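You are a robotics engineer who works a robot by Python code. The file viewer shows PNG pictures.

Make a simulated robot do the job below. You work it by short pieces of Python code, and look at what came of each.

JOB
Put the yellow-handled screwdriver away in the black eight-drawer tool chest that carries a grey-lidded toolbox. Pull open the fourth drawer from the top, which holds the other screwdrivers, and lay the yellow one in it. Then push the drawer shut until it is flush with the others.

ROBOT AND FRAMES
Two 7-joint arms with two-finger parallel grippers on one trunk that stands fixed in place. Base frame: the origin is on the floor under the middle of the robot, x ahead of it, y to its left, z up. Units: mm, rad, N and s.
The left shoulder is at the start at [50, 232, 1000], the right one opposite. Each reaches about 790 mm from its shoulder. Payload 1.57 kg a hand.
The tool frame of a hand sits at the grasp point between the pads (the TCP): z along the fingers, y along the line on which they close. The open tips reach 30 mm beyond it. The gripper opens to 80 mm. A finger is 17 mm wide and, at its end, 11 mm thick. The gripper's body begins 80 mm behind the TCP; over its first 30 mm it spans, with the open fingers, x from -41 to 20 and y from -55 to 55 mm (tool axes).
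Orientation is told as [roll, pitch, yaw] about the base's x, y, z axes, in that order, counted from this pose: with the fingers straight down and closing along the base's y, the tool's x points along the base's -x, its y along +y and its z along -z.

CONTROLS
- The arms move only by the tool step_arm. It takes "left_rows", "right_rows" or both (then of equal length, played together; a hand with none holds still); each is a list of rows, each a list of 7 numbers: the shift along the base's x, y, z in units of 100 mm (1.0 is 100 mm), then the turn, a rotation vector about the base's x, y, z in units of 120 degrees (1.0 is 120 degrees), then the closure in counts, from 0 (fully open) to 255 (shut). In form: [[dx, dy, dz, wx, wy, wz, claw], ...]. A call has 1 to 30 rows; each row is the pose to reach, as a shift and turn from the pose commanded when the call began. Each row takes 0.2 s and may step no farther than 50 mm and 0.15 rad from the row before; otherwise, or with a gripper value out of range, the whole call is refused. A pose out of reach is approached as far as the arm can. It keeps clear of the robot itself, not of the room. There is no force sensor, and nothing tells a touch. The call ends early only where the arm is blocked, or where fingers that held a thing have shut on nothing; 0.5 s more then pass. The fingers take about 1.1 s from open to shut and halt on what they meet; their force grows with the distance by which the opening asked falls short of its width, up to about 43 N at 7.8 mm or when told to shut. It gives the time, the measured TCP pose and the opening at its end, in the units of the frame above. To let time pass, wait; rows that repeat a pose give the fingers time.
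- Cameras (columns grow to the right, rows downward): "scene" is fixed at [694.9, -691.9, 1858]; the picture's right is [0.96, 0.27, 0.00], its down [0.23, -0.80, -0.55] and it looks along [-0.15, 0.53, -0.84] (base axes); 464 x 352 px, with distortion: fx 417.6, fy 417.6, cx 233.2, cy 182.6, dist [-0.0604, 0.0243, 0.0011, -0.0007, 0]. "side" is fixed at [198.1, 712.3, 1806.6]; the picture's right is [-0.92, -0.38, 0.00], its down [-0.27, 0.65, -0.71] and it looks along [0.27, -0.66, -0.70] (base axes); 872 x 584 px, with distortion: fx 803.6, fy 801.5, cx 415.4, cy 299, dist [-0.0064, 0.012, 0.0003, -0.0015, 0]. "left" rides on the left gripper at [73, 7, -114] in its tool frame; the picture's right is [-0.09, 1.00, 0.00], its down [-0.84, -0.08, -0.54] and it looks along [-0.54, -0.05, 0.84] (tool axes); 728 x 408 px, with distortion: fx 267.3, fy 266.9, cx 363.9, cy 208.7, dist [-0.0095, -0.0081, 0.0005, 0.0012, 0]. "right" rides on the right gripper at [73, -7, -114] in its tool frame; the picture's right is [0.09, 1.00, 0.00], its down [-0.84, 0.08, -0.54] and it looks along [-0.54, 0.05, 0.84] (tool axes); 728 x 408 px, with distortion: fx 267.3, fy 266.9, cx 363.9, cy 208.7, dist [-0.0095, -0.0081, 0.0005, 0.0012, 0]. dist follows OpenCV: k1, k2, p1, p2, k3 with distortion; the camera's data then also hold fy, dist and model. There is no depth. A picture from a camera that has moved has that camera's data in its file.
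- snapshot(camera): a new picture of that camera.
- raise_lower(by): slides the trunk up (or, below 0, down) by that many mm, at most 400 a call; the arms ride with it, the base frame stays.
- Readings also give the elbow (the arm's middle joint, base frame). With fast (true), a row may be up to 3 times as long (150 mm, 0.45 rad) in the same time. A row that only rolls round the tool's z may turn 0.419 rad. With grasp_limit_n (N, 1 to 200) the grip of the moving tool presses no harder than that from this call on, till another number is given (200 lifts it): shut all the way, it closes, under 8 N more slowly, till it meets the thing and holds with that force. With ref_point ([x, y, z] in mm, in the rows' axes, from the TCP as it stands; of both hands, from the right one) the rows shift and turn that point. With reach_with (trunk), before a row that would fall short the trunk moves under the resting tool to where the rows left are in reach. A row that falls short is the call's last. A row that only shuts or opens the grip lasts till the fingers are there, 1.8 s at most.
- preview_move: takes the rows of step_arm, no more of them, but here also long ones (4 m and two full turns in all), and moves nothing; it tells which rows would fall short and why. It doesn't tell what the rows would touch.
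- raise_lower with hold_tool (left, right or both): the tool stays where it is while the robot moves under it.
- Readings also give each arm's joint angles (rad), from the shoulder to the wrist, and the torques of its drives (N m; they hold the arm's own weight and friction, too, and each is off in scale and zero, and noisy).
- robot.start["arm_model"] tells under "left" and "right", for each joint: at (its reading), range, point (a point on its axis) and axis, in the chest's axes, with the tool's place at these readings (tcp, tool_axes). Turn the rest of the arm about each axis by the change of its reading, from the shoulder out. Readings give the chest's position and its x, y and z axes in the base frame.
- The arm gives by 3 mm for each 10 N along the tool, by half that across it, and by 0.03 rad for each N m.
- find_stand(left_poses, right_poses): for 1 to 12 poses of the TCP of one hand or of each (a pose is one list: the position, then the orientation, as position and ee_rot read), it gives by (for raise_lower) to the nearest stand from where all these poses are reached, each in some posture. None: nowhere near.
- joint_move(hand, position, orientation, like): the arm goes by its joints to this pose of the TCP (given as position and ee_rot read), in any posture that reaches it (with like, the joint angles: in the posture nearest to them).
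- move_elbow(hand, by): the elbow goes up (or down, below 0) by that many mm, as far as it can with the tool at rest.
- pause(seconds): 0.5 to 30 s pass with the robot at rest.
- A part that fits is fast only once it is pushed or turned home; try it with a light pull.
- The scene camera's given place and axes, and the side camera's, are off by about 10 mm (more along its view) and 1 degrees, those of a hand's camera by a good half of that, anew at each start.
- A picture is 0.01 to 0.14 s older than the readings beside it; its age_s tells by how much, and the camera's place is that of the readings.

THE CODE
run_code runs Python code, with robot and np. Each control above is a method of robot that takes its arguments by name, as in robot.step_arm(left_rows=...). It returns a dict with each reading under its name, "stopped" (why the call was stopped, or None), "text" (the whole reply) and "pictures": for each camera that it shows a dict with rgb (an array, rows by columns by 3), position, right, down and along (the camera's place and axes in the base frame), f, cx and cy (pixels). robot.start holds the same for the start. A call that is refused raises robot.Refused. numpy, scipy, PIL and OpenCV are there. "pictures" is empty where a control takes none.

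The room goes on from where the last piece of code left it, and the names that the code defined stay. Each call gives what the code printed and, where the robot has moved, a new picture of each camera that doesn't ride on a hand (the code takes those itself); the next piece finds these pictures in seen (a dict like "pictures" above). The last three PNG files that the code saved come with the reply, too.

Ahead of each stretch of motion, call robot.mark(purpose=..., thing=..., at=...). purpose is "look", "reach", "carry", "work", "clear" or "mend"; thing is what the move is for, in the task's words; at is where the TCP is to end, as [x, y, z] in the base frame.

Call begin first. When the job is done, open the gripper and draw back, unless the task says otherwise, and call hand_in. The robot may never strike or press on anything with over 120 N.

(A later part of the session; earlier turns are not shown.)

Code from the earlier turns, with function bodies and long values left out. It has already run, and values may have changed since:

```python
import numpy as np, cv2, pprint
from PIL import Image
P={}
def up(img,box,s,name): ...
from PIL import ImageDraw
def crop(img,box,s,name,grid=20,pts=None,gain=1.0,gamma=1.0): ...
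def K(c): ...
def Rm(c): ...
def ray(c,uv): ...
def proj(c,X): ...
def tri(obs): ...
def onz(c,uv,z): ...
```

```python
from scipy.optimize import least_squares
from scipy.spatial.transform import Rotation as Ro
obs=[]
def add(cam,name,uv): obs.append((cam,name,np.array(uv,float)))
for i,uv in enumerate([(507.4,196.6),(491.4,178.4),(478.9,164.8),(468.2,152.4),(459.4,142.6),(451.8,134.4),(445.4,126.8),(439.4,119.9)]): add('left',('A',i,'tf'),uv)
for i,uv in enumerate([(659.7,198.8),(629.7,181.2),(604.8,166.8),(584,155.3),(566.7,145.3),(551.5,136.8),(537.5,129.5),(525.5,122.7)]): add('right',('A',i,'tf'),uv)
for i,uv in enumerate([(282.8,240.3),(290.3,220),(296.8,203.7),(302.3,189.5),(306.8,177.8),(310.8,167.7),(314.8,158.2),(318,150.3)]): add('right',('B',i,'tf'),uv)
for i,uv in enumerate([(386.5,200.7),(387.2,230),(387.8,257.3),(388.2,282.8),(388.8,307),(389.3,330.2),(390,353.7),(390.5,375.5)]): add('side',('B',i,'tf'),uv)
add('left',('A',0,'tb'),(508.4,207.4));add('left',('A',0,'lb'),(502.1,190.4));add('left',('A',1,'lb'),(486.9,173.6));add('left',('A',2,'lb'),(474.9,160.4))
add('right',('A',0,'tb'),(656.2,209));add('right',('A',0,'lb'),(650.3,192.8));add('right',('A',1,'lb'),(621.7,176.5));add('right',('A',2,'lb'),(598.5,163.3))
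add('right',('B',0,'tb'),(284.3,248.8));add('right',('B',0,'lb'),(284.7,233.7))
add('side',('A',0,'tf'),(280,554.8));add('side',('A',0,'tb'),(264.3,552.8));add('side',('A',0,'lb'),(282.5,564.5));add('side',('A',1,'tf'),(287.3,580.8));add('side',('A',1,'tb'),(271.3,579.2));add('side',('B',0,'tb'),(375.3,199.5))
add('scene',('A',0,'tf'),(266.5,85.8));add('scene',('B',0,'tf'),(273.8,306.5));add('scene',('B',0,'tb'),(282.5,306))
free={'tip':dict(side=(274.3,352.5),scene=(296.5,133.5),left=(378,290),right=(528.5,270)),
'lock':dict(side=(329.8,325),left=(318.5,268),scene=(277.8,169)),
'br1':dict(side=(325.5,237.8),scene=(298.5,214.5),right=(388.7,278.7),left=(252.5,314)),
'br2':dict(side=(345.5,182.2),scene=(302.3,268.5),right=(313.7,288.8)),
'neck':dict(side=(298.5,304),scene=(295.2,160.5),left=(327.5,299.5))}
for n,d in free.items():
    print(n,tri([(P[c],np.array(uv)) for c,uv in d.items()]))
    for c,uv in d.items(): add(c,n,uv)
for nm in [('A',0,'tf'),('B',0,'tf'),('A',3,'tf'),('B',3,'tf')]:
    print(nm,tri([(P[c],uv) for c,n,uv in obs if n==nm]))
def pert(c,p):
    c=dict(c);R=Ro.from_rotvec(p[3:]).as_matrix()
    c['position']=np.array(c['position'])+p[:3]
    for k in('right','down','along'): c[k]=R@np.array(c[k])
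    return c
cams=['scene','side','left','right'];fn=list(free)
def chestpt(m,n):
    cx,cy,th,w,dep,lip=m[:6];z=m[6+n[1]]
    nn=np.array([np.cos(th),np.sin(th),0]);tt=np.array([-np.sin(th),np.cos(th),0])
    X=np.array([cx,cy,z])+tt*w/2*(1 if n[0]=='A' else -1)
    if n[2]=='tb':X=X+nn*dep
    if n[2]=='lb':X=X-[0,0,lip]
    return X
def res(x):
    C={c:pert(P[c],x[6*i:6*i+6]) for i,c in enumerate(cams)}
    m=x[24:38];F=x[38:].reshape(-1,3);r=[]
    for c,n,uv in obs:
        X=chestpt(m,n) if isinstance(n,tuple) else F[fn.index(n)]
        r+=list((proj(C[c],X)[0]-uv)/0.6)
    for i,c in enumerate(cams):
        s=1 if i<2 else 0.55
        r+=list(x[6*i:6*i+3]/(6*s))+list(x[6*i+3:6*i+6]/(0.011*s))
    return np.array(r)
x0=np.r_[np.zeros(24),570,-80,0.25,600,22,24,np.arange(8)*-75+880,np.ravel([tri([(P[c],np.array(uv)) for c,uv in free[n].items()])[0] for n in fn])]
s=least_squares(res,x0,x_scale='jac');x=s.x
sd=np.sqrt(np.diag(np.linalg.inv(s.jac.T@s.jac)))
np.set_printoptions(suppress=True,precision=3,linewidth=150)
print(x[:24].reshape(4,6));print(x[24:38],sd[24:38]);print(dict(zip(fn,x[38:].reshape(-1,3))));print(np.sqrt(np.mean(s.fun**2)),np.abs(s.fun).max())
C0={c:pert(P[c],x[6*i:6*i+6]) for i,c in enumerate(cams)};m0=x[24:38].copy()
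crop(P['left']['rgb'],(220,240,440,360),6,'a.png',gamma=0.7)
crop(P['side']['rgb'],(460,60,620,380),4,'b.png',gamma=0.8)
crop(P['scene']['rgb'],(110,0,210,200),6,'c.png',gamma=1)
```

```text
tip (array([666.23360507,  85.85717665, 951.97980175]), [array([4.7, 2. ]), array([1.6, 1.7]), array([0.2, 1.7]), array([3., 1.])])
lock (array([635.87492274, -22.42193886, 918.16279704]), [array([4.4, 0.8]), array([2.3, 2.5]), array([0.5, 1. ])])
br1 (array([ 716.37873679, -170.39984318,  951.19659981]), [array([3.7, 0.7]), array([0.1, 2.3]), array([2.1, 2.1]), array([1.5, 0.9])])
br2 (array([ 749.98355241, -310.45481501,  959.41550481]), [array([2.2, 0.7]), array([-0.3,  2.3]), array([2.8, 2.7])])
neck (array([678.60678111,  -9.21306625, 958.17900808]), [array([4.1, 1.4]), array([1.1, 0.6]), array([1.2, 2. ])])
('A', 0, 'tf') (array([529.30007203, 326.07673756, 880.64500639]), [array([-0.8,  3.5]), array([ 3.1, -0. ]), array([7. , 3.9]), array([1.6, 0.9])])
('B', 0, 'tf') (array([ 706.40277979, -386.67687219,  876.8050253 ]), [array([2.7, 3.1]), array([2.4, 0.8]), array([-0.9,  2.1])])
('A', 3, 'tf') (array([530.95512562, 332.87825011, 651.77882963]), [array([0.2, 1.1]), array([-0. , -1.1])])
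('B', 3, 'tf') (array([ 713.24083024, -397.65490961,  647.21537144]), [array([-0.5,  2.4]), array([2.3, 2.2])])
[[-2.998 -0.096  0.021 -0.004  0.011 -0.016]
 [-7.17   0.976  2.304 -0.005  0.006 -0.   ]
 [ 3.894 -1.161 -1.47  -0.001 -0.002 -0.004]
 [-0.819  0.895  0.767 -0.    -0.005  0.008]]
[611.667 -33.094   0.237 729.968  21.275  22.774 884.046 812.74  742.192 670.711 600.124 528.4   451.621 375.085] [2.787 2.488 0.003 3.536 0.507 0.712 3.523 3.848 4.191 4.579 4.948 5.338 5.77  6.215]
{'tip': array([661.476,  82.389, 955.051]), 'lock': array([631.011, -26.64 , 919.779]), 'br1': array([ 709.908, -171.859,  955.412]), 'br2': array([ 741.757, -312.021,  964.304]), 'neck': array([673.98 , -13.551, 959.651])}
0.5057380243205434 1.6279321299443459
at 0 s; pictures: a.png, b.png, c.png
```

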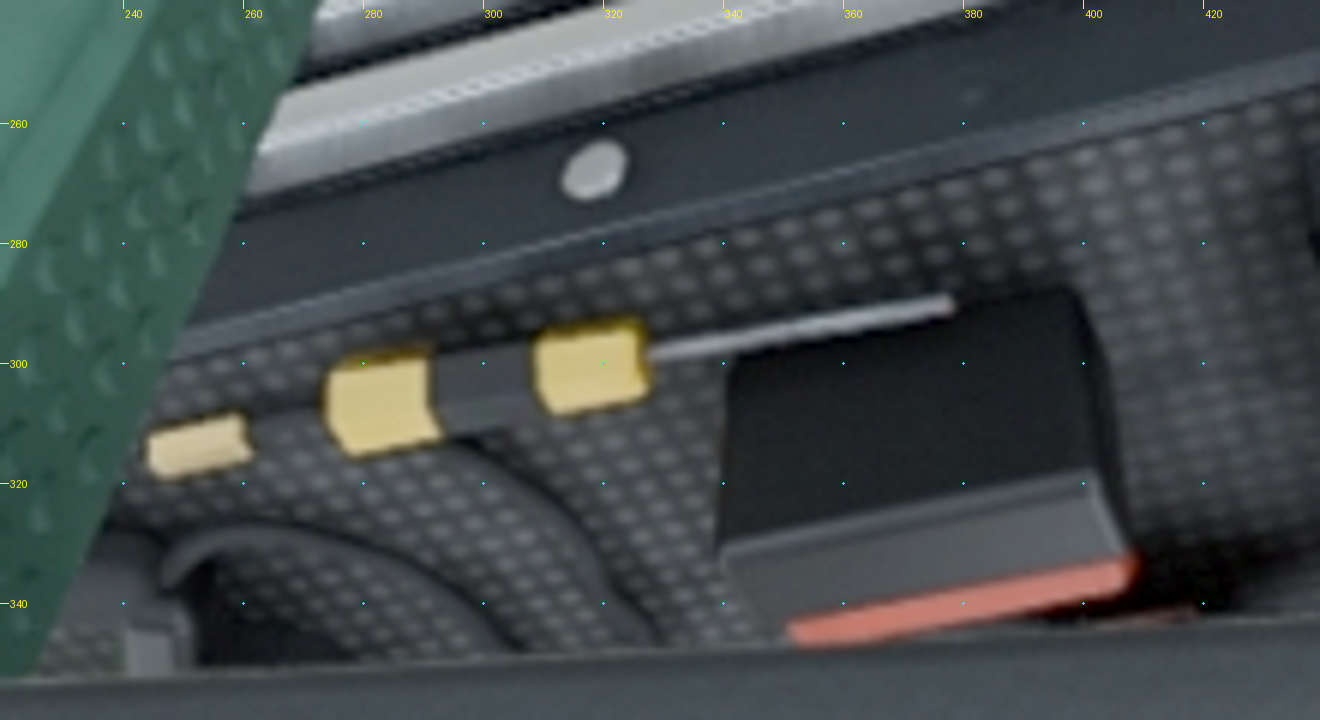

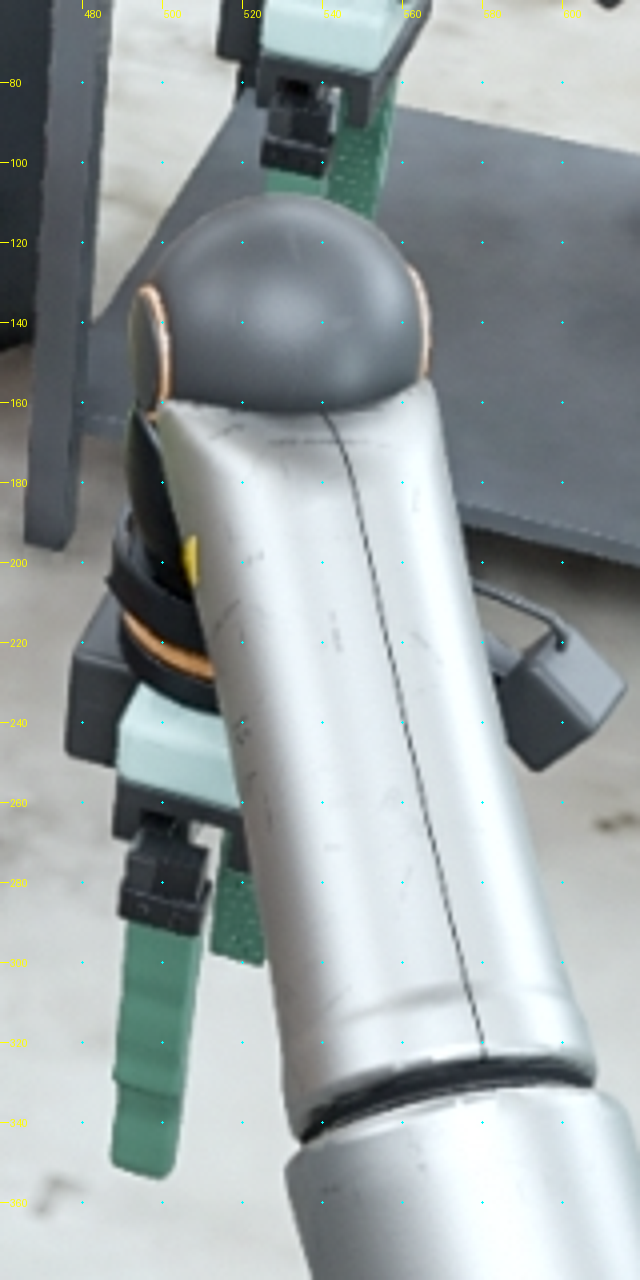

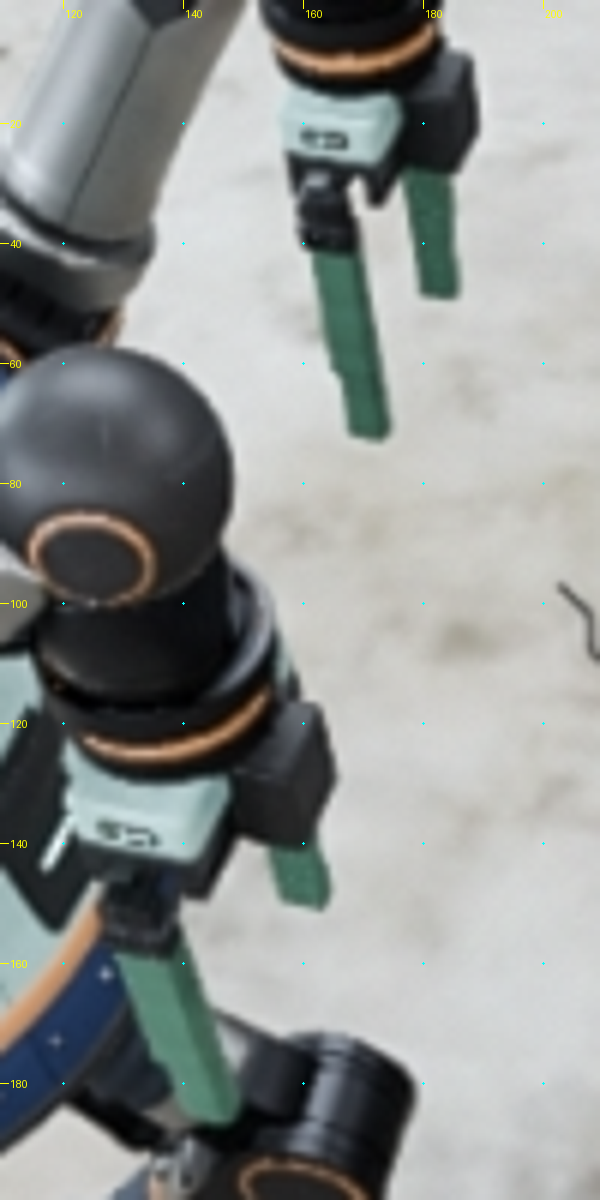

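```python
L0=np.array([336.3,89.4,1175.2]);R0=np.array([402.4,-250.2,1190.8])
known=[('side',L0+[0,47,-29],(495,353.5)),('side',L0+[0,-40,-30],(519.5,300.3)),
('scene',L0+[0,-47,-29],(171,72.5)),('scene',L0+[0,40,-30],(182.7,49)),('scene',R0+[0,-47,-29],(145,186.7)),('scene',R0+[0,40,-30],(160.2,150.7))]
for c,X,uv in known: print(c,proj(C0[c],X)[0]-uv,proj(P[c],X)[0]-uv)
def res2(x):
    C={c:pert(P[c],x[6*i:6*i+6]) for i,c in enumerate(cams)}
    return np.r_[res(x),np.ravel([(proj(C[c],X)[0]-uv)/1.2 for c,X,uv in known])]
s=least_squares(res2,x,x_scale='jac');x=s.x
sd=np.sqrt(np.diag(np.linalg.inv(s.jac.T@s.jac)))
print(x[:24].reshape(4,6));print(x[24:38],sd[24:38]);print(dict(zip(fn,x[38:].reshape(-1,3))));print(np.sqrt(np.mean(s.fun**2)),s.fun[-12:])
C0={c:pert(P[c],x[6*i:6*i+6]) for i,c in enumerate(cams)};m0=x[24:38].copy();xBA=x.copy()
print('ladder foot',tri([(C0['side'],np.array((431,422.))),(C0['right'],np.array((290,110.5))),(C0['left'],np.array((237,146.)))]))
print('right knee',tri([(C0['scene'],np.array((140,250.))),(C0['left'],np.array((271,5.)))]))
print('left knee',tri([(C0['scene'],np.array((163,188.))),(C0['side'],np.array((587,548.)))]))
Rdown=np.array([[-1,0,0],[0,1,0],[0,0,-1.]]).T
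def R_from_rpy(r): return Ro.from_euler('xyz',r).as_matrix()@Rdown
def rpy_from_R(R): return Ro.from_matrix(R@Rdown.T).as_euler('xyz')
def Rzy(z,y):
    z=np.array(z,float);z/=np.linalg.norm(z);y=np.array(y,float);y-=z*(y@z);y/=np.linalg.norm(y);return np.array([np.cross(y,z),y,z]).T
th=m0[2];nn=np.array([np.cos(th),np.sin(th),0]);tt=np.array([-np.sin(th),np.cos(th),0]);O=np.array([m0[0],m0[1],0]);Z=np.array([0,0,1.])
def W(d,s,z): return O+nn*d+tt*s+Z*z
def CH(X): X=np.array(X)-O; return np.array([X@nn,X@tt,X[...,2]]).T
cmd=dict(p=np.array([402.7,-250.0,1190.3]),R=Rdown.copy(),c=0)
def row(p,R,c,base=None):
    b=base or cmd
    return list(map(float,np.r_[(p-b['p'])/100,Ro.from_matrix(R@b['R'].T).as_rotvec()/np.radians(120),c]))
def claw(w): return float(np.clip(round(255*(1-w/80)),0,255))
for sg in(-1,1):
  for s_ in (-120,-200):
    Rd=Rzy(nn,sg*Z)
    rows=[row(W(-90,s_,660),Rd,70),row(W(-12,s_,660),Rd,70),row(W(-150,s_,660),Rd,70),row(W(-220,s_,660),Rd,70),row(W(-280,s_,660),Rd,70)]
    try: print(sg,s_,robot.preview_move(right_rows=rows))
    except Exception as e: print(e)
```

```text
side [-5.949  2.271] [4.593 1.321]
side [-6.738  4.943] [3.318 3.57 ]
scene [ 2.864 -0.981] [ 3.431 -1.915]
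scene [2.307 0.737] [3.351 0.055]
scene [ 2.762 -2.696] [ 0.825 -4.282]
scene [2.599 0.146] [ 1.389 -1.109]
[[-0.851  3.623 -0.031 -0.005  0.01  -0.018]
 [-1.739  7.04  -0.997 -0.006  0.005 -0.002]
 [ 7.476  1.965 -3.272  0.001 -0.004 -0.004]
 [ 2.826  4.127 -1.     0.001 -0.006  0.007]]
[616.376 -29.11    0.236 730.944  21.267  22.797 882.153 810.901 740.265 668.831 598.316 526.692 450.044 373.657] [1.512 1.69  0.003 2.633 0.501 0.708 2.085 2.352 2.607 2.947 3.257 3.593 3.973 4.371]
{'tip': array([666.488,  86.46 , 953.033]), 'lock': array([635.905, -22.749, 917.633]), 'br1': array([ 714.652, -168.254,  953.415]), 'br2': array([ 746.262, -308.639,  962.364]), 'neck': array([678.886,  -9.67 , 957.6  ])}
0.584391996454231 [-0.13  -0.842 -1.197  1.6    0.373 -0.508 -0.045  0.84   0.095 -1.493  0.023  0.739]
ladder foot (array([ 668.139, -573.944,   -8.615]), [array([-0.5, -2.3]), array([-0.5, -0.1]), array([ 1.4, -1. ])])
right knee (array([ 170.906, -146.381,  390.395]), [array([ 0.7, -0. ]), array([-0.6, -1.1])])
left knee (array([205.35 ,  16.139, 600.771]), [array([-8.2, -0.5]), array([-18.3,   0. ])])
-1 -120 {'stopped': None, 'text': 'every row is in reach', 'every row is in reach': '', 'pictures': {}}
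-1 -200 {'stopped': None, 'text': 'every row is in reach', 'every row is in reach': '', 'pictures': {}}
1 -120 {'stopped': None, 'text': "right hand would fall short: row 2 (row 2: the arm would meet the robot's body; short by 39.0 mm and 0.0 rad; another posture of the arm reaches the last pose; with reach_with the robot looks for a place from which the rows are in reach)", 'right hand would fall short': "row 2 (row 2: the arm would meet the robot's body; short by 39.0 mm and 0.0 rad; another posture of the arm reaches the last pose; with reach_with the robot looks for a place from which the rows are in reach)", 'pictures': {}}
1 -200 {'stopped': None, 'text': 'every row is in reach', 'every row is in reach': '', 'pictures': {}}
at 0 s; pictures: scene, side
```

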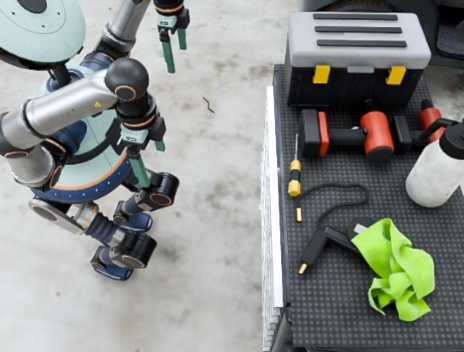

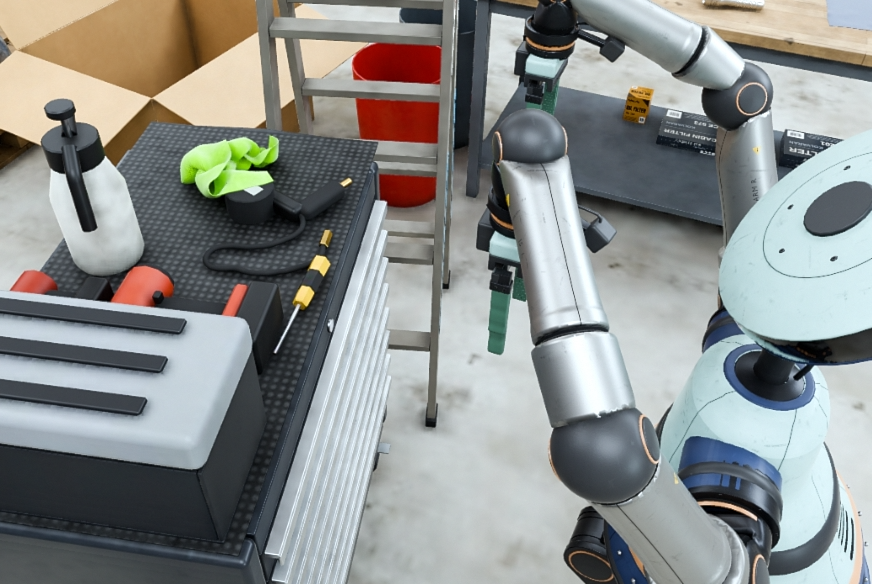

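```python
from scipy.interpolate import CubicSpline, PchipInterpolator
from scipy.spatial.transform import RotationSpline, Slerp
print('butt',tri([(C0['scene'],np.array((293.5,191.3))),(C0['right'],np.array((420.5,273.7)))]))
def plan(wps,vmax=42,wmax=0.125,nmin=3,cprof=None):
    """wps: list of (p,R,claw); smooth path from cmd through them"""
    ps=np.array([cmd['p']]+[w[0] for w in wps]);Rs=Ro.from_matrix([cmd['R']]+[w[1] for w in wps]);cs=np.array([cmd['c']]+[w[2] for w in wps],float)
    seg=np.maximum(np.linalg.norm(np.diff(ps,axis=0),axis=1)/vmax,(Rs[1:]*Rs[:-1].inv()).magnitude()/wmax)+1e-6
    u=np.r_[0,np.cumsum(seg)]
    q=np.array([[(p-O)@nn,(p-O)@tt,p[2]] for p in ps])
    fq=PchipInterpolator(u,q);fp=lambda t:np.array([W(*a) for a in fq(t)])
    fr=PchipInterpolator(u,(Rs*Rs[0].inv()).as_rotvec());fR=lambda t:Ro.from_rotvec(fr(t))*Rs[0]
    uu=np.linspace(0,u[-1],600);pp=fp(uu);RR=fR(uu)
    L=np.r_[0,np.cumsum(np.maximum(np.linalg.norm(np.diff(pp,axis=0),axis=1)/vmax,(RR[1:]*RR[:-1].inv()).magnitude()/wmax)+1e-9)]
    n=nmin
    while True:
        k=np.arange(n);v=np.minimum(1,np.minimum((k+1)/3,(n-k)/3))
        if v.sum()>=L[-1]:break
        n+=1
    t=np.interp(np.cumsum(v)/v.sum()*L[-1],L,uu)
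    return [(p,R,round(float(c))) for p,R,c in zip(fp(t),fR(t).as_matrix(),np.interp(t,u,cs))]
log=[]
def show(r):
    print('t',r.get('time_s'),'stopped',r['stopped'],'| pos',r['right_position'],'CH',CH(r['right_position']),'rot',r['right_ee_rot'],'w',r['right_width'])
    print('   q',r['right_joint angles'],'tau',r['right_joint torques'],'elbow',r['right_elbow'],'chest',r['chest position'])
def go(poses,**kw):
    for i in range(0,len(poses),30):
        ch=poses[i:i+30]
        r=robot.step_arm(right_rows=[row(*p) for p in ch],**kw);log.append(r)
        cmd.update(p=np.array(ch[-1][0]),R=ch[-1][1],c=ch[-1][2]);show(r)
        if r['stopped']: print(r['text']);break
    return r
def prev(poses): return robot.preview_move(right_rows=[row(*p) for p in poses])['text']
Rd=Rzy(nn,-Z);SG=-110;ZG=657.5
a=np.array([-0.128,0.992,0]);ns=np.array([0.992,0.128,0]);psi=np.radians(30)
Rg=Rzy(ns*np.sin(psi)-Z*np.cos(psi),-ns)
H=np.array([686,-62,959.]);G=H-Rg[:,2]*27
ps=plan([(W(-100,SG,ZG),Rd,claw(56))],cprof=None)
print(len(ps),prev(ps))
for p in ps[::3]: print(p[0],CH(p[0]+30*p[1][:,2]),p[0]-210*p[1][:,2])
print(prev([(W(-100,SG,ZG),Rd,70),(W(-12,SG,ZG),Rd,70),(W(-240,SG,ZG),Rd,70),(W(-290,SG,ZG),Rd,70),(W(-260,SG,760),Rd,70),(W(-100,-40,1050),Rg,70),(G-60*Rg[:,2],Rg,70),(G,Rg,70),(G+50*Z,Rg,70),(W(-100,-40,1030),Rg,70),(W(-100,-40,650),Rg,70)]))
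```

```text
butt (array([ 690.404, -111.493,  959.635]), [array([-0.3,  0.8]), array([1.1, 0.7])])
20 every row is in reach
[ 405.333 -248.323 1180.433] [-255.849 -164.529 1150.449] [ 399.91  -244.161 1390.322]
[ 426.396 -234.908 1101.5  ] [-226.745 -161.781 1072.773] [ 374.841 -203.196 1302.588]
[ 450.093 -219.816 1012.7  ] [-193.341 -156.699  987.618] [ 345.393 -171.741 1188.275]
[ 473.789 -204.724  923.9  ] [-160.141 -148.982  904.334] [ 321.649 -157.88  1060.863]
[ 497.486 -189.632  835.1  ] [-128.056 -138.437  822.164] [ 310.12  -161.444  925.651]
[ 521.182 -174.54   746.3  ] [ -97.842 -125.258  740.199] [ 315.64  -179.873  789.008]
[ 542.246 -161.125  667.367] [ -72.968 -111.774  666.753] [ 336.936 -205.05   671.666]
right hand would fall short: row 6, 9 (row 6: joint 4 at its end (1 is at the shoulder); short by 273.0 mm and 0.977 rad; another posture of the arm reaches the last pose; with reach_with the robot looks for a place from which the rows are in reach)
at 0 s; pictures: scene, side
```

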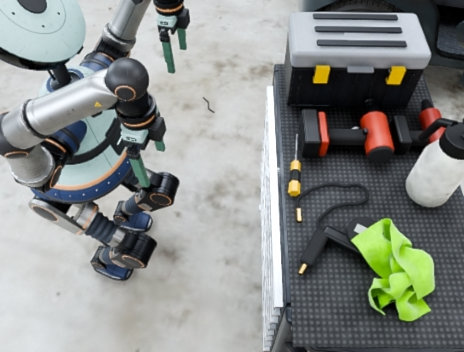

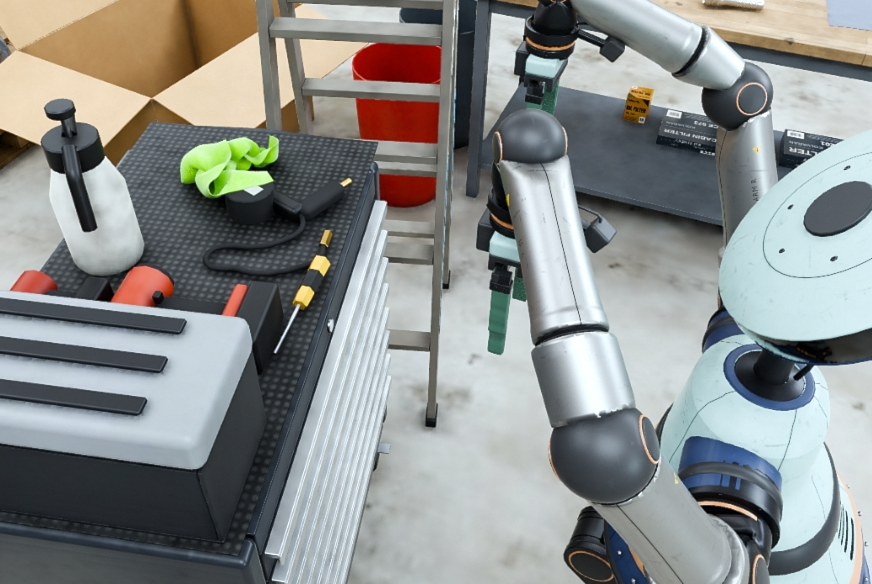

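```python
AM=robot.start['arm_model']['right']
def fk(q,chest=np.array([0,0,1000.])):
    R=np.eye(3);t=np.zeros(3);pts=[]
    for i in range(7):
        p=np.array(AM['point'][i]);ax=np.array(AM['axis'][i]);pts.append(R@p+t+chest)
        Ri=Ro.from_rotvec(ax/np.linalg.norm(ax)*(q[i]-AM['at'][i])).as_matrix()
        t=t+R@(p-Ri@p);R=R@Ri
    return R@np.array(AM['tcp'])+t+chest,R@np.array(AM['tool_axes']).T,np.array(pts)
for q4 in(0.035,0.2,0.4,2.3,2.51):
    q=list(AM['at']);q[3]=q4;_,_,pts=fk(q);print(q4,np.linalg.norm(pts[5]-pts[1]))
def Rp(deg): 
    e=np.radians(deg);return Rzy(nn*np.cos(e)-Z*np.sin(e),-Z*np.cos(e)-nn*np.sin(e))
for SG in(-60,-110):
  print(SG,prev([(W(-100,SG,ZG),Rd,70),(W(-12,SG,ZG),Rd,70),(W(-240,SG,ZG),Rd,70),(W(-280,SG,ZG),Rd,70),(W(-250,SG,740),Rp(10),70),(W(-120,-60,860),Rp(35),70),(W(-60,-40,1020),Rg,70),(G-60*Rg[:,2],Rg,70),(G,Rg,70),(G+50*Z,Rg,70),(W(-70,-40,1010),Rg,70),(W(-80,-40,830),Rg,70),(W(-100,-40,650),Rg,70)]))
```

```text
0.035 580.0806370026559
0.2 580.5720115730564
0.4 575.8760194906216
2.3 273.3895616118441
2.51 218.2129504583764
-60 right hand would fall short: row 5, 6, 7, 8, 9, 10, 11, 12 (row 5: the arm would meet the robot's body; short by 28.0 mm and 0.052 rad; another posture of the arm reaches the last pose; with reach_with the robot looks for a place from which the rows are in reach)
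-110 every row is in reach
at 0 s; pictures: scene, side
```

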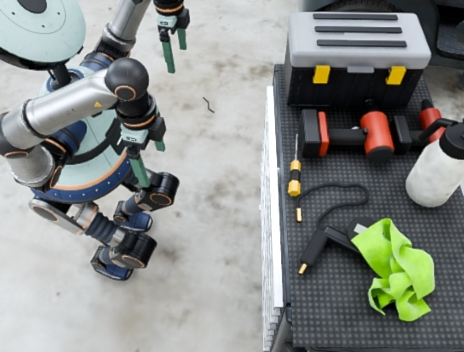

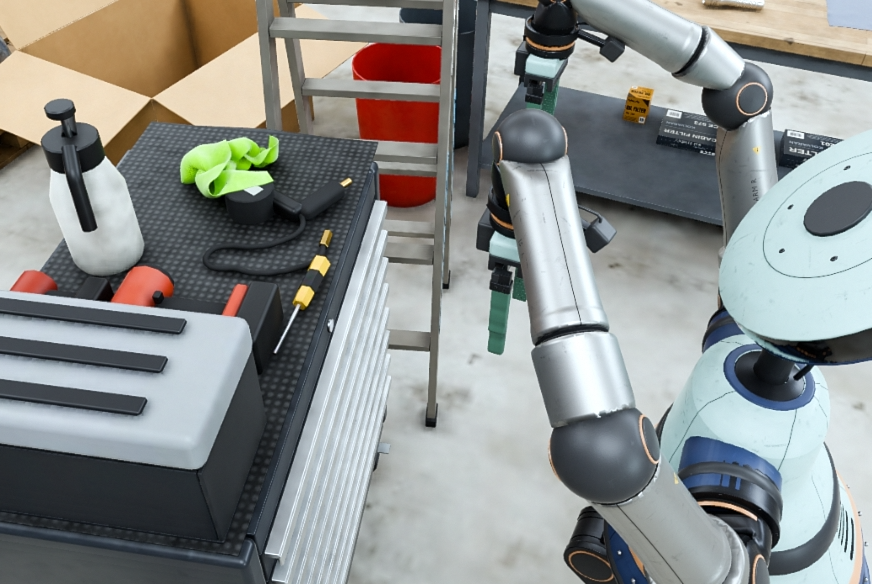

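```python
SG=-125
ps=plan([(W(-80,SG,ZG),Rd,claw(56))])
print(prev(ps))
robot.mark(purpose='reach',thing='pull of the fourth drawer from the top',at=W(-13,SG,ZG).tolist())
r=go(ps)
def snap(c='right'): return robot.snapshot(camera=c)['pictures'][c]
h1=snap();r1=r
crop(h1['rgb'],(0,0,728,408),2,'a.png',grid=50,gamma=0.7)
```

```text
every row is in reach
t 4.5 stopped None | pos [566.5, -168.8, 656.8] CH [ -81.166 -124.15   656.8  ] rot [-1.572, 0.0, 1.812] w 55.5
   q [1.101, 0.579, -2.154, 1.419, -0.942, -1.152, 0.958] tau [15.3, 2.4, 4.04, 0.78, -0.38, -0.66, -0.14] elbow [273.8, -382.5, 875.7] chest [-0.2, -0.7, 1000.9]
at 4 s; pictures: scene, side, a.png
```

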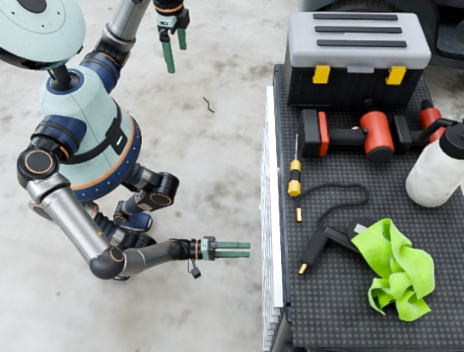

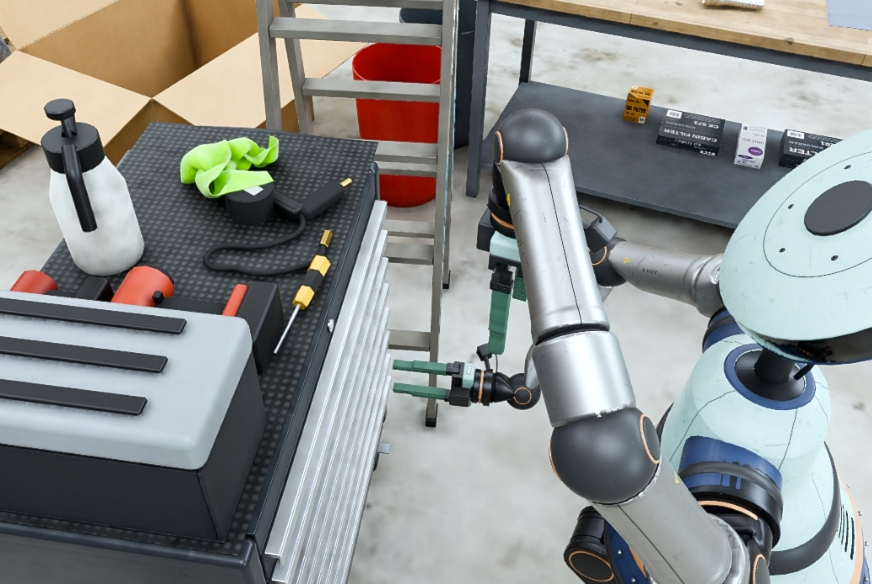

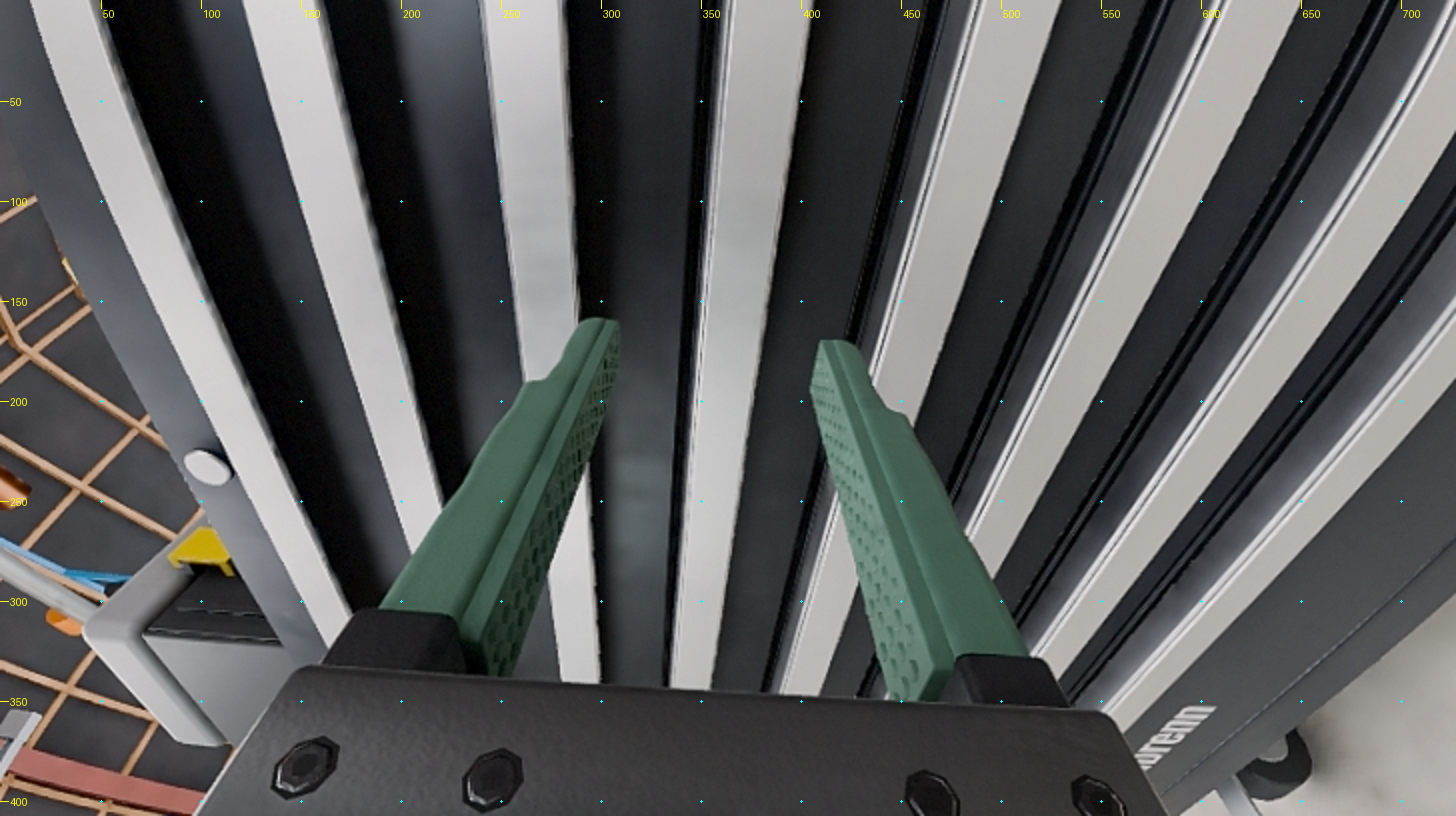

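```python
from scipy.ndimage import map_coordinates, gaussian_filter1d
def hand(c,x):
    # apply the right camera's mount error (fitted at start pose) to a later picture
    T=Rm(c).T@Rm(P['right']); p=x[18:24]
    return pert(c,np.r_[T@p[:3],T@p[3:]])
hc=hand(h1,xBA);g=h1['rgb'].astype(float).mean(2)
eo=[];pts=[]
green=(h1['rgb'][...,1].astype(int)-h1['rgb'][...,0])>15
for i in range(8):
    for kind in('top','bot'):
        if kind=='top' and i>3: continue
        if kind=='bot' and i<3: continue
        z=m0[6+i]-(m0[5] if kind=='bot' else 0)
        for s_ in np.arange(-220,150,20):
            uv=proj(hc,W(0,s_,z))[0]
            if not(5<uv[1]<300 and 12<uv[0]<715):continue
            v=int(round(uv[1]));us=np.arange(int(uv[0])-8,int(uv[0])+9)
            if green[v,us].any():continue
            pr=g[v,us];dg=np.diff(pr)*(1 if kind=='top' else -1);k=dg.argmax()
            if dg[k]<25 or k<1 or k>len(dg)-2:continue
            w=np.maximum(dg[k-1:k+2],0);u=us[k]+0.5+(w[2]-w[0])/w.sum()
            eo.append((i,kind,np.array([u,v])));pts.append(uv)
print(len(eo))
def res3(x):
    c=pert(hand(h1,x),x[-6:]);m=x[24:38];r=[]
    n_=np.array([np.cos(m[2]),np.sin(m[2]),0]);o_=np.array([m[0],m[1],0])
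    for i,kind,uv in eo:
        o,d=ray(c,uv);t=((o_-o)@n_+(1.0 if kind=='top' else 0.3))/(d@n_);X=o+d*t
        r.append((X[2]-(m[6+i]-(m[5] if kind=='bot' else 0)))/1.5)
    lk=x[38:-6].reshape(-1,3)[1]
    return np.r_[res2(x[:-6]),r,(proj(c,lk)[0]-[102.5,233])/0.7,x[-6:-3]/0.7,x[-3:]/0.003]
s=least_squares(res3,np.r_[xBA,np.zeros(6)],x_scale='jac',loss='soft_l1');x=s.x
sd=np.sqrt(np.diag(np.linalg.inv(s.jac.T@s.jac)))
print(x[:24].reshape(4,6));print(x[24:38],sd[24:38]);print(dict(zip(fn,x[38:-6].reshape(-1,3))));print(np.sqrt(np.mean(s.fun**2)),x[-6:])
print('front offset at grasp',CH([x[24],x[25],0]),x[26]-th)
crop(h1['rgb'],(0,0,728,408),2,'a.png',grid=50,gamma=0.7,pts=pts)
crop(seen['side']['rgb'],(370,330,550,430),7,'b.png')
```

```text
24
[[ 0.767  1.183  2.168 -0.006  0.011 -0.019]
 [-1.693  8.082  0.595 -0.006  0.006 -0.002]
 [ 8.243  1.418 -3.803  0.001 -0.002 -0.004]
 [ 2.668  2.377 -1.686  0.001 -0.006  0.007]]
[617.314 -30.296   0.236 733.276  21.373  22.788 879.954 808.127 737.358 666.139 595.073 523.148 446.149 369.466] [1.04  1.822 0.003 1.835 0.626 0.798 1.586 1.658 1.761 1.797 2.396 2.648 2.97  3.273]
{'tip': array([667.641,  85.688, 951.22 ]), 'lock': array([636.365, -23.013, 916.462]), 'br1': array([ 715.878, -169.763,  951.57 ]), 'br2': array([ 747.502, -310.658,  960.596]), 'neck': array([680.001, -10.631, 955.928])}
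0.5583330471809509 [ 0.028 -0.096  0.137  0.    -0.    -0.001]
front offset at grasp [ 0.634 -1.373  0.   ] -0.0002182247610348631
at 4 s; pictures: a.png, b.png
```

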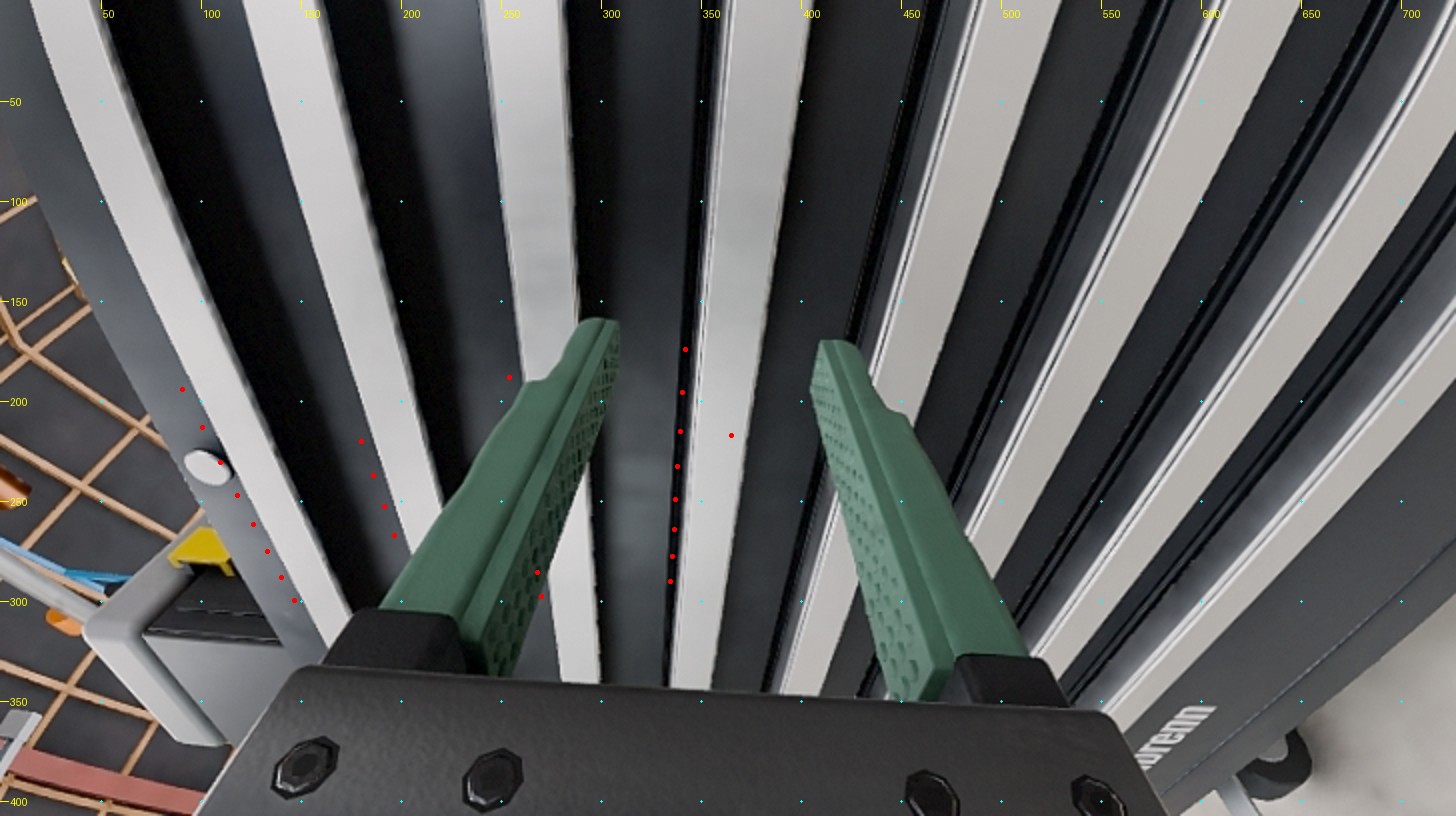

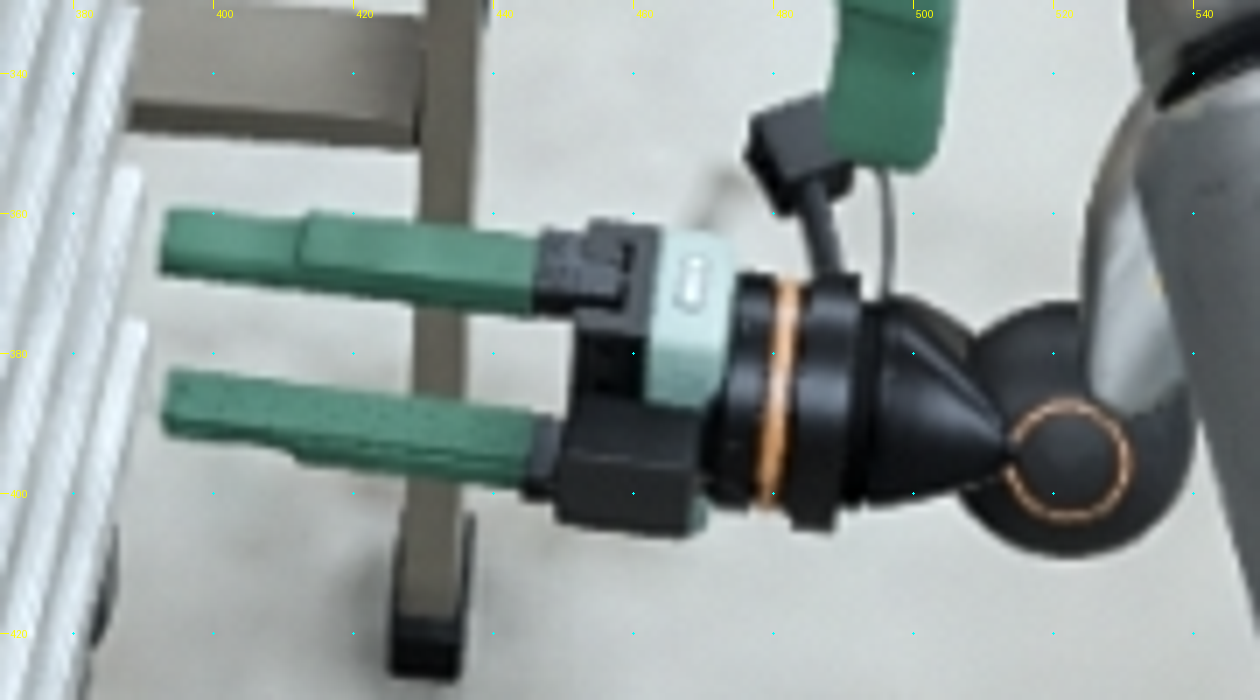

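```python
def edges(h,hc,m,idx=range(8),srange=np.arange(-220,150,20),d0=0):
    g=h['rgb'].astype(float).mean(2);green=(h['rgb'][...,1].astype(int)-h['rgb'][...,0])>15;eo=[]
    for i in idx:
        for kind in('top','bot'):
            if kind=='top' and i>3: continue
            if kind=='bot' and i<3: continue
            z=m[6+i]-(m[5] if kind=='bot' else 0)
            for s_ in srange:
                uv=proj(hc,W(d0,s_,z))[0]
                if not(5<uv[1]<300 and 12<uv[0]<715):continue
                v=int(round(uv[1]));us=np.arange(int(uv[0])-7,int(uv[0])+8)
                if green[v,us].any():continue
                pr=g[v,us];dg=np.diff(pr)*(1 if kind=='top' else -1);k=dg.argmax()
                if dg[k]<25 or k<1 or k>len(dg)-2:continue
                w=np.maximum(dg[k-1:k+2],0);u=us[k]+0.5+(w[2]-w[0])/w.sum()
                eo.append((i,kind,np.array([u,v])))
    return eo
eo=edges(h1,hand(h1,x),x[24:38]);print(len(eo))
def toolpt(r,v): return np.array(r['right_position'])+R_from_rpy(r['right_ee_rot'])@np.array(v,float)
tc=dict(P['right']);tc.update(position=np.array([73,-7,-114.]))
Rt=R_from_rpy(r1['right_ee_rot'])
for k in('right','down','along'): tc[k]=Rt.T@h1[k]
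tc['position']=Rt.T@(h1['position']-r1['right_position']);print(tc['position'])
ft=[((8,-27.75,29),(308.5,160.5)),((8,27.75,29),(409.5,170)),((8,-40,29),(286.3,158.5)),((8,40,29),(431.2,172))]
for X,uv in ft: print(proj(tc,X)[0]-uv,proj(hand(tc,x),X)[0]-uv)
sk=[(toolpt(r1,(-8.5,-27.75,30)),(392.5,368.3)),(toolpt(r1,(8.5,27.75,30)),(393.3,382.2))]
for X,uv in sk: print(proj(pert(P['side'],x[6:12]),X)[0]-uv)
def res4(x):
    t=hand(tc,x);sc=pert(P['side'],x[6:12])
    return np.r_[res3(x),np.ravel([(proj(t,X)[0]-uv)/[1,2.5] for X,uv in ft]),np.ravel([(proj(sc,X)[0]-uv)/0.8 for X,uv in sk])]
s=least_squares(res4,x,x_scale='jac',loss='soft_l1');x=s.x
sd=np.sqrt(np.diag(np.linalg.inv(s.jac.T@s.jac)))
print(x[:24].reshape(4,6));print(x[24:38],sd[24:38]);print(dict(zip(fn,x[38:-6].reshape(-1,3))));print(np.sqrt(np.mean(s.fun**2)),x[-6:],s.fun[-12:])
print('front offset at grasp',CH([x[24],x[25],0]),x[26]-th)
xBA=x.copy();m1=x[24:38].copy();C0={c:pert(P[c],x[6*i:6*i+6]) for i,c in enumerate(cams)}
```

```text
96
[  73.574   -7.835 -112.42 ]
[10.664  7.385] [5.169 1.979]
[5.099 6.02 ] [1.564 1.459]
[11.401  7.573] [5.422 1.976]
[4.024 5.795] [0.869 1.414]
[-0.883  3.321]
[0.187 1.736]
[[-0.361  2.896  2.318 -0.006  0.007 -0.016]
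 [-3.632  9.02   1.665 -0.004  0.006  0.001]
 [ 8.24   2.517 -5.821  0.001 -0.003 -0.001]
 [ 4.691  4.225 -3.846  0.    -0.005  0.01 ]]
[618.177 -27.753   0.238 733.493  21.198  24.097 877.755 805.855 734.982 663.529 592.268 520.814 443.351 365.811] [0.799 1.073 0.002 1.501 0.614 0.54  1.017 0.948 0.939 0.952 1.199 1.353 1.691 2.159]
{'tip': array([668.117,  88.132, 949.122]), 'lock': array([637.153, -20.506, 914.261]), 'br1': array([ 716.901, -167.099,  949.661]), 'br2': array([ 748.954, -307.879,  958.538]), 'neck': array([680.598,  -8.044, 954.113])}
0.5560151081404026 [-0.397 -0.284  0.161  0.001 -0.001 -0.   ] [ 0.934 -0.01  -0.686 -0.025  0.724 -0.054 -0.972 -0.001  0.08   2.065  1.411  0.078]
front offset at grasp [2.069 0.898 0.   ] 0.002413430920773618
at 4 s; pictures: none, as the robot has not moved
```

```python
th=m1[2];nn=np.array([np.cos(th),np.sin(th),0]);tt=np.array([-np.sin(th),np.cos(th),0]);O=np.array([m1[0],m1[1],0])
Rd=Rzy(nn,-Z);ZG=652.0;SG=-126
ps=plan([(W(-13.5,SG,ZG),Rd,claw(44))],vmax=25)
ps+=[(ps[-1][0],Rd,255)]
r=go(ps)
h2=snap()
crop(h2['rgb'],(0,0,728,408),2,'a.png',grid=50,gamma=0.7)
```

```text
t 6.7 stopped None | pos [634.1, -153.5, 652.4] CH [ -14.235 -125.949  652.4  ] rot [-1.57, 0.002, 1.814] w 25.8
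   q [1.087, 0.419, -2.093, 1.093, -0.946, -0.983, 1.079] tau [16.24, 1.47, 2.87, -1.36, -0.13, -0.52, -0.08] elbow [288.0, -334.5, 863.6] chest [-0.4, -0.6, 1000.9]
at 7 s; pictures: scene, side, a.png
```

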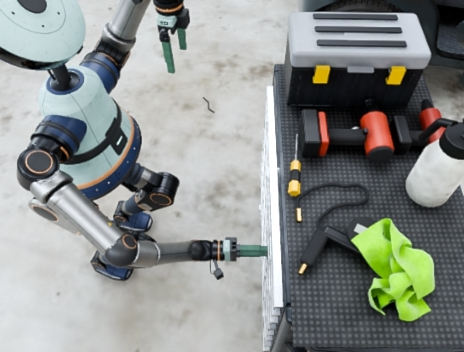

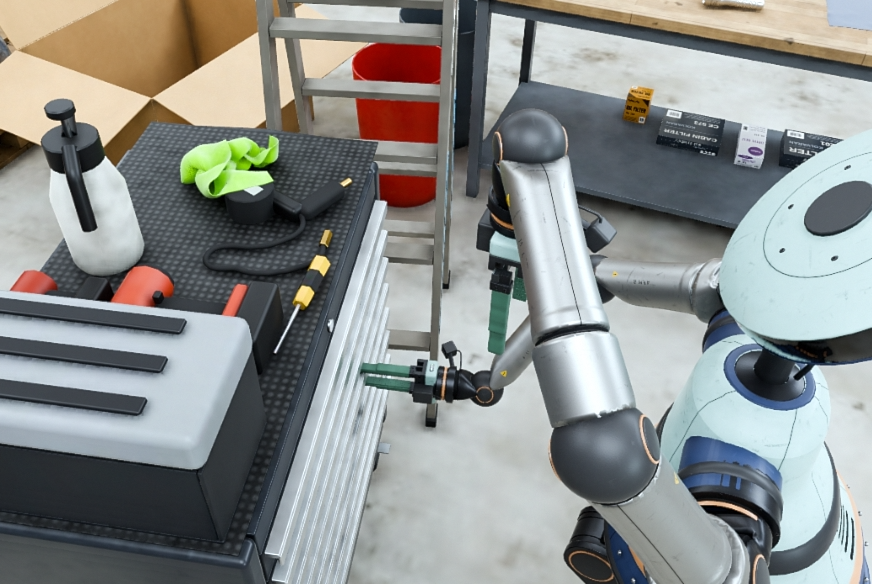

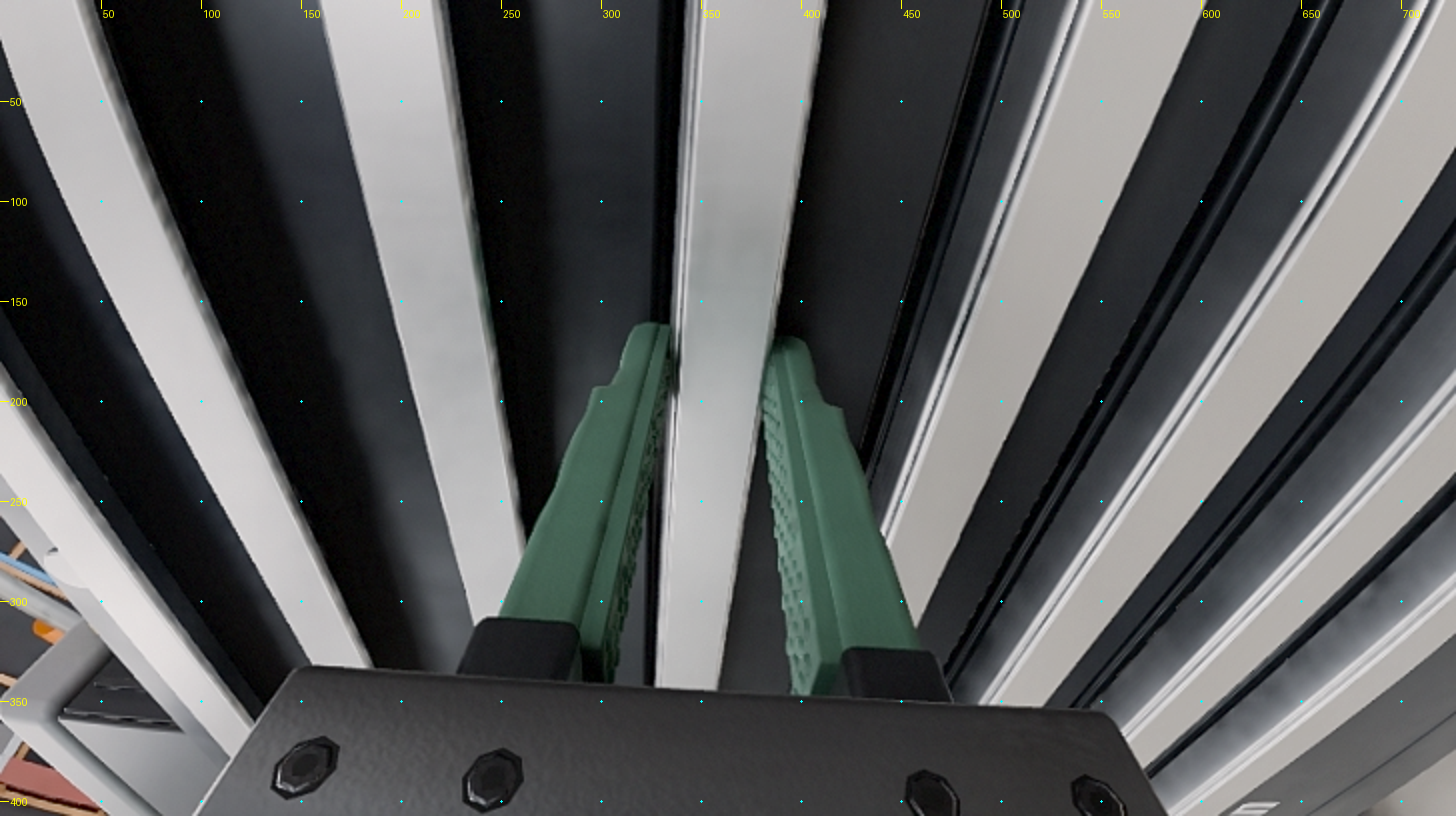

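```python
r2=r
def line(p1,n,c=None,R=None):
    p0=cmd['p'].copy();t=np.arange(1,n+1)/n;u=t*t*(3-2*t)
    return [(p0+(p1-p0)*k,cmd['R'] if R is None else R,cmd['c'] if c is None else c) for k in u]
tgt=W(-233.5,SG,ZG)
ps=line(tgt,15)
t=prev(ps);print(t)
if t.startswith('every'):
    robot.mark(purpose='work',thing='fourth drawer from the top, pulled open',at=tgt.tolist())
    r=go(ps);r3=r
    h3=snap();s3=snap('side');c3=snap('scene')
    crop(h3['rgb'],(0,0,728,408),2,'a.png',grid=50,gamma=0.7)
    crop(s3['rgb'],(290,250,570,584),4,'b.png',gamma=0.7)
    crop(c3['rgb'],(150,90,320,352),5,'c.png',gamma=0.7)
```

```text
every row is in reach
t 9.9 stopped None | pos [422.6, -203.9, 651.8] CH [-231.655 -124.957  651.8  ] rot [-1.572, 0.0, 1.812] w 26.1
   q [0.885, 0.869, -2.14, 1.82, -1.192, -1.37, 0.794] tau [6.73, 5.04, 0.66, 2.97, -0.32, -0.59, -0.08] elbow [201.4, -447.1, 865.0] chest [-0.1, -0.6, 1000.9]
at 10 s; pictures: scene, side, a.png, b.png, c.png
```

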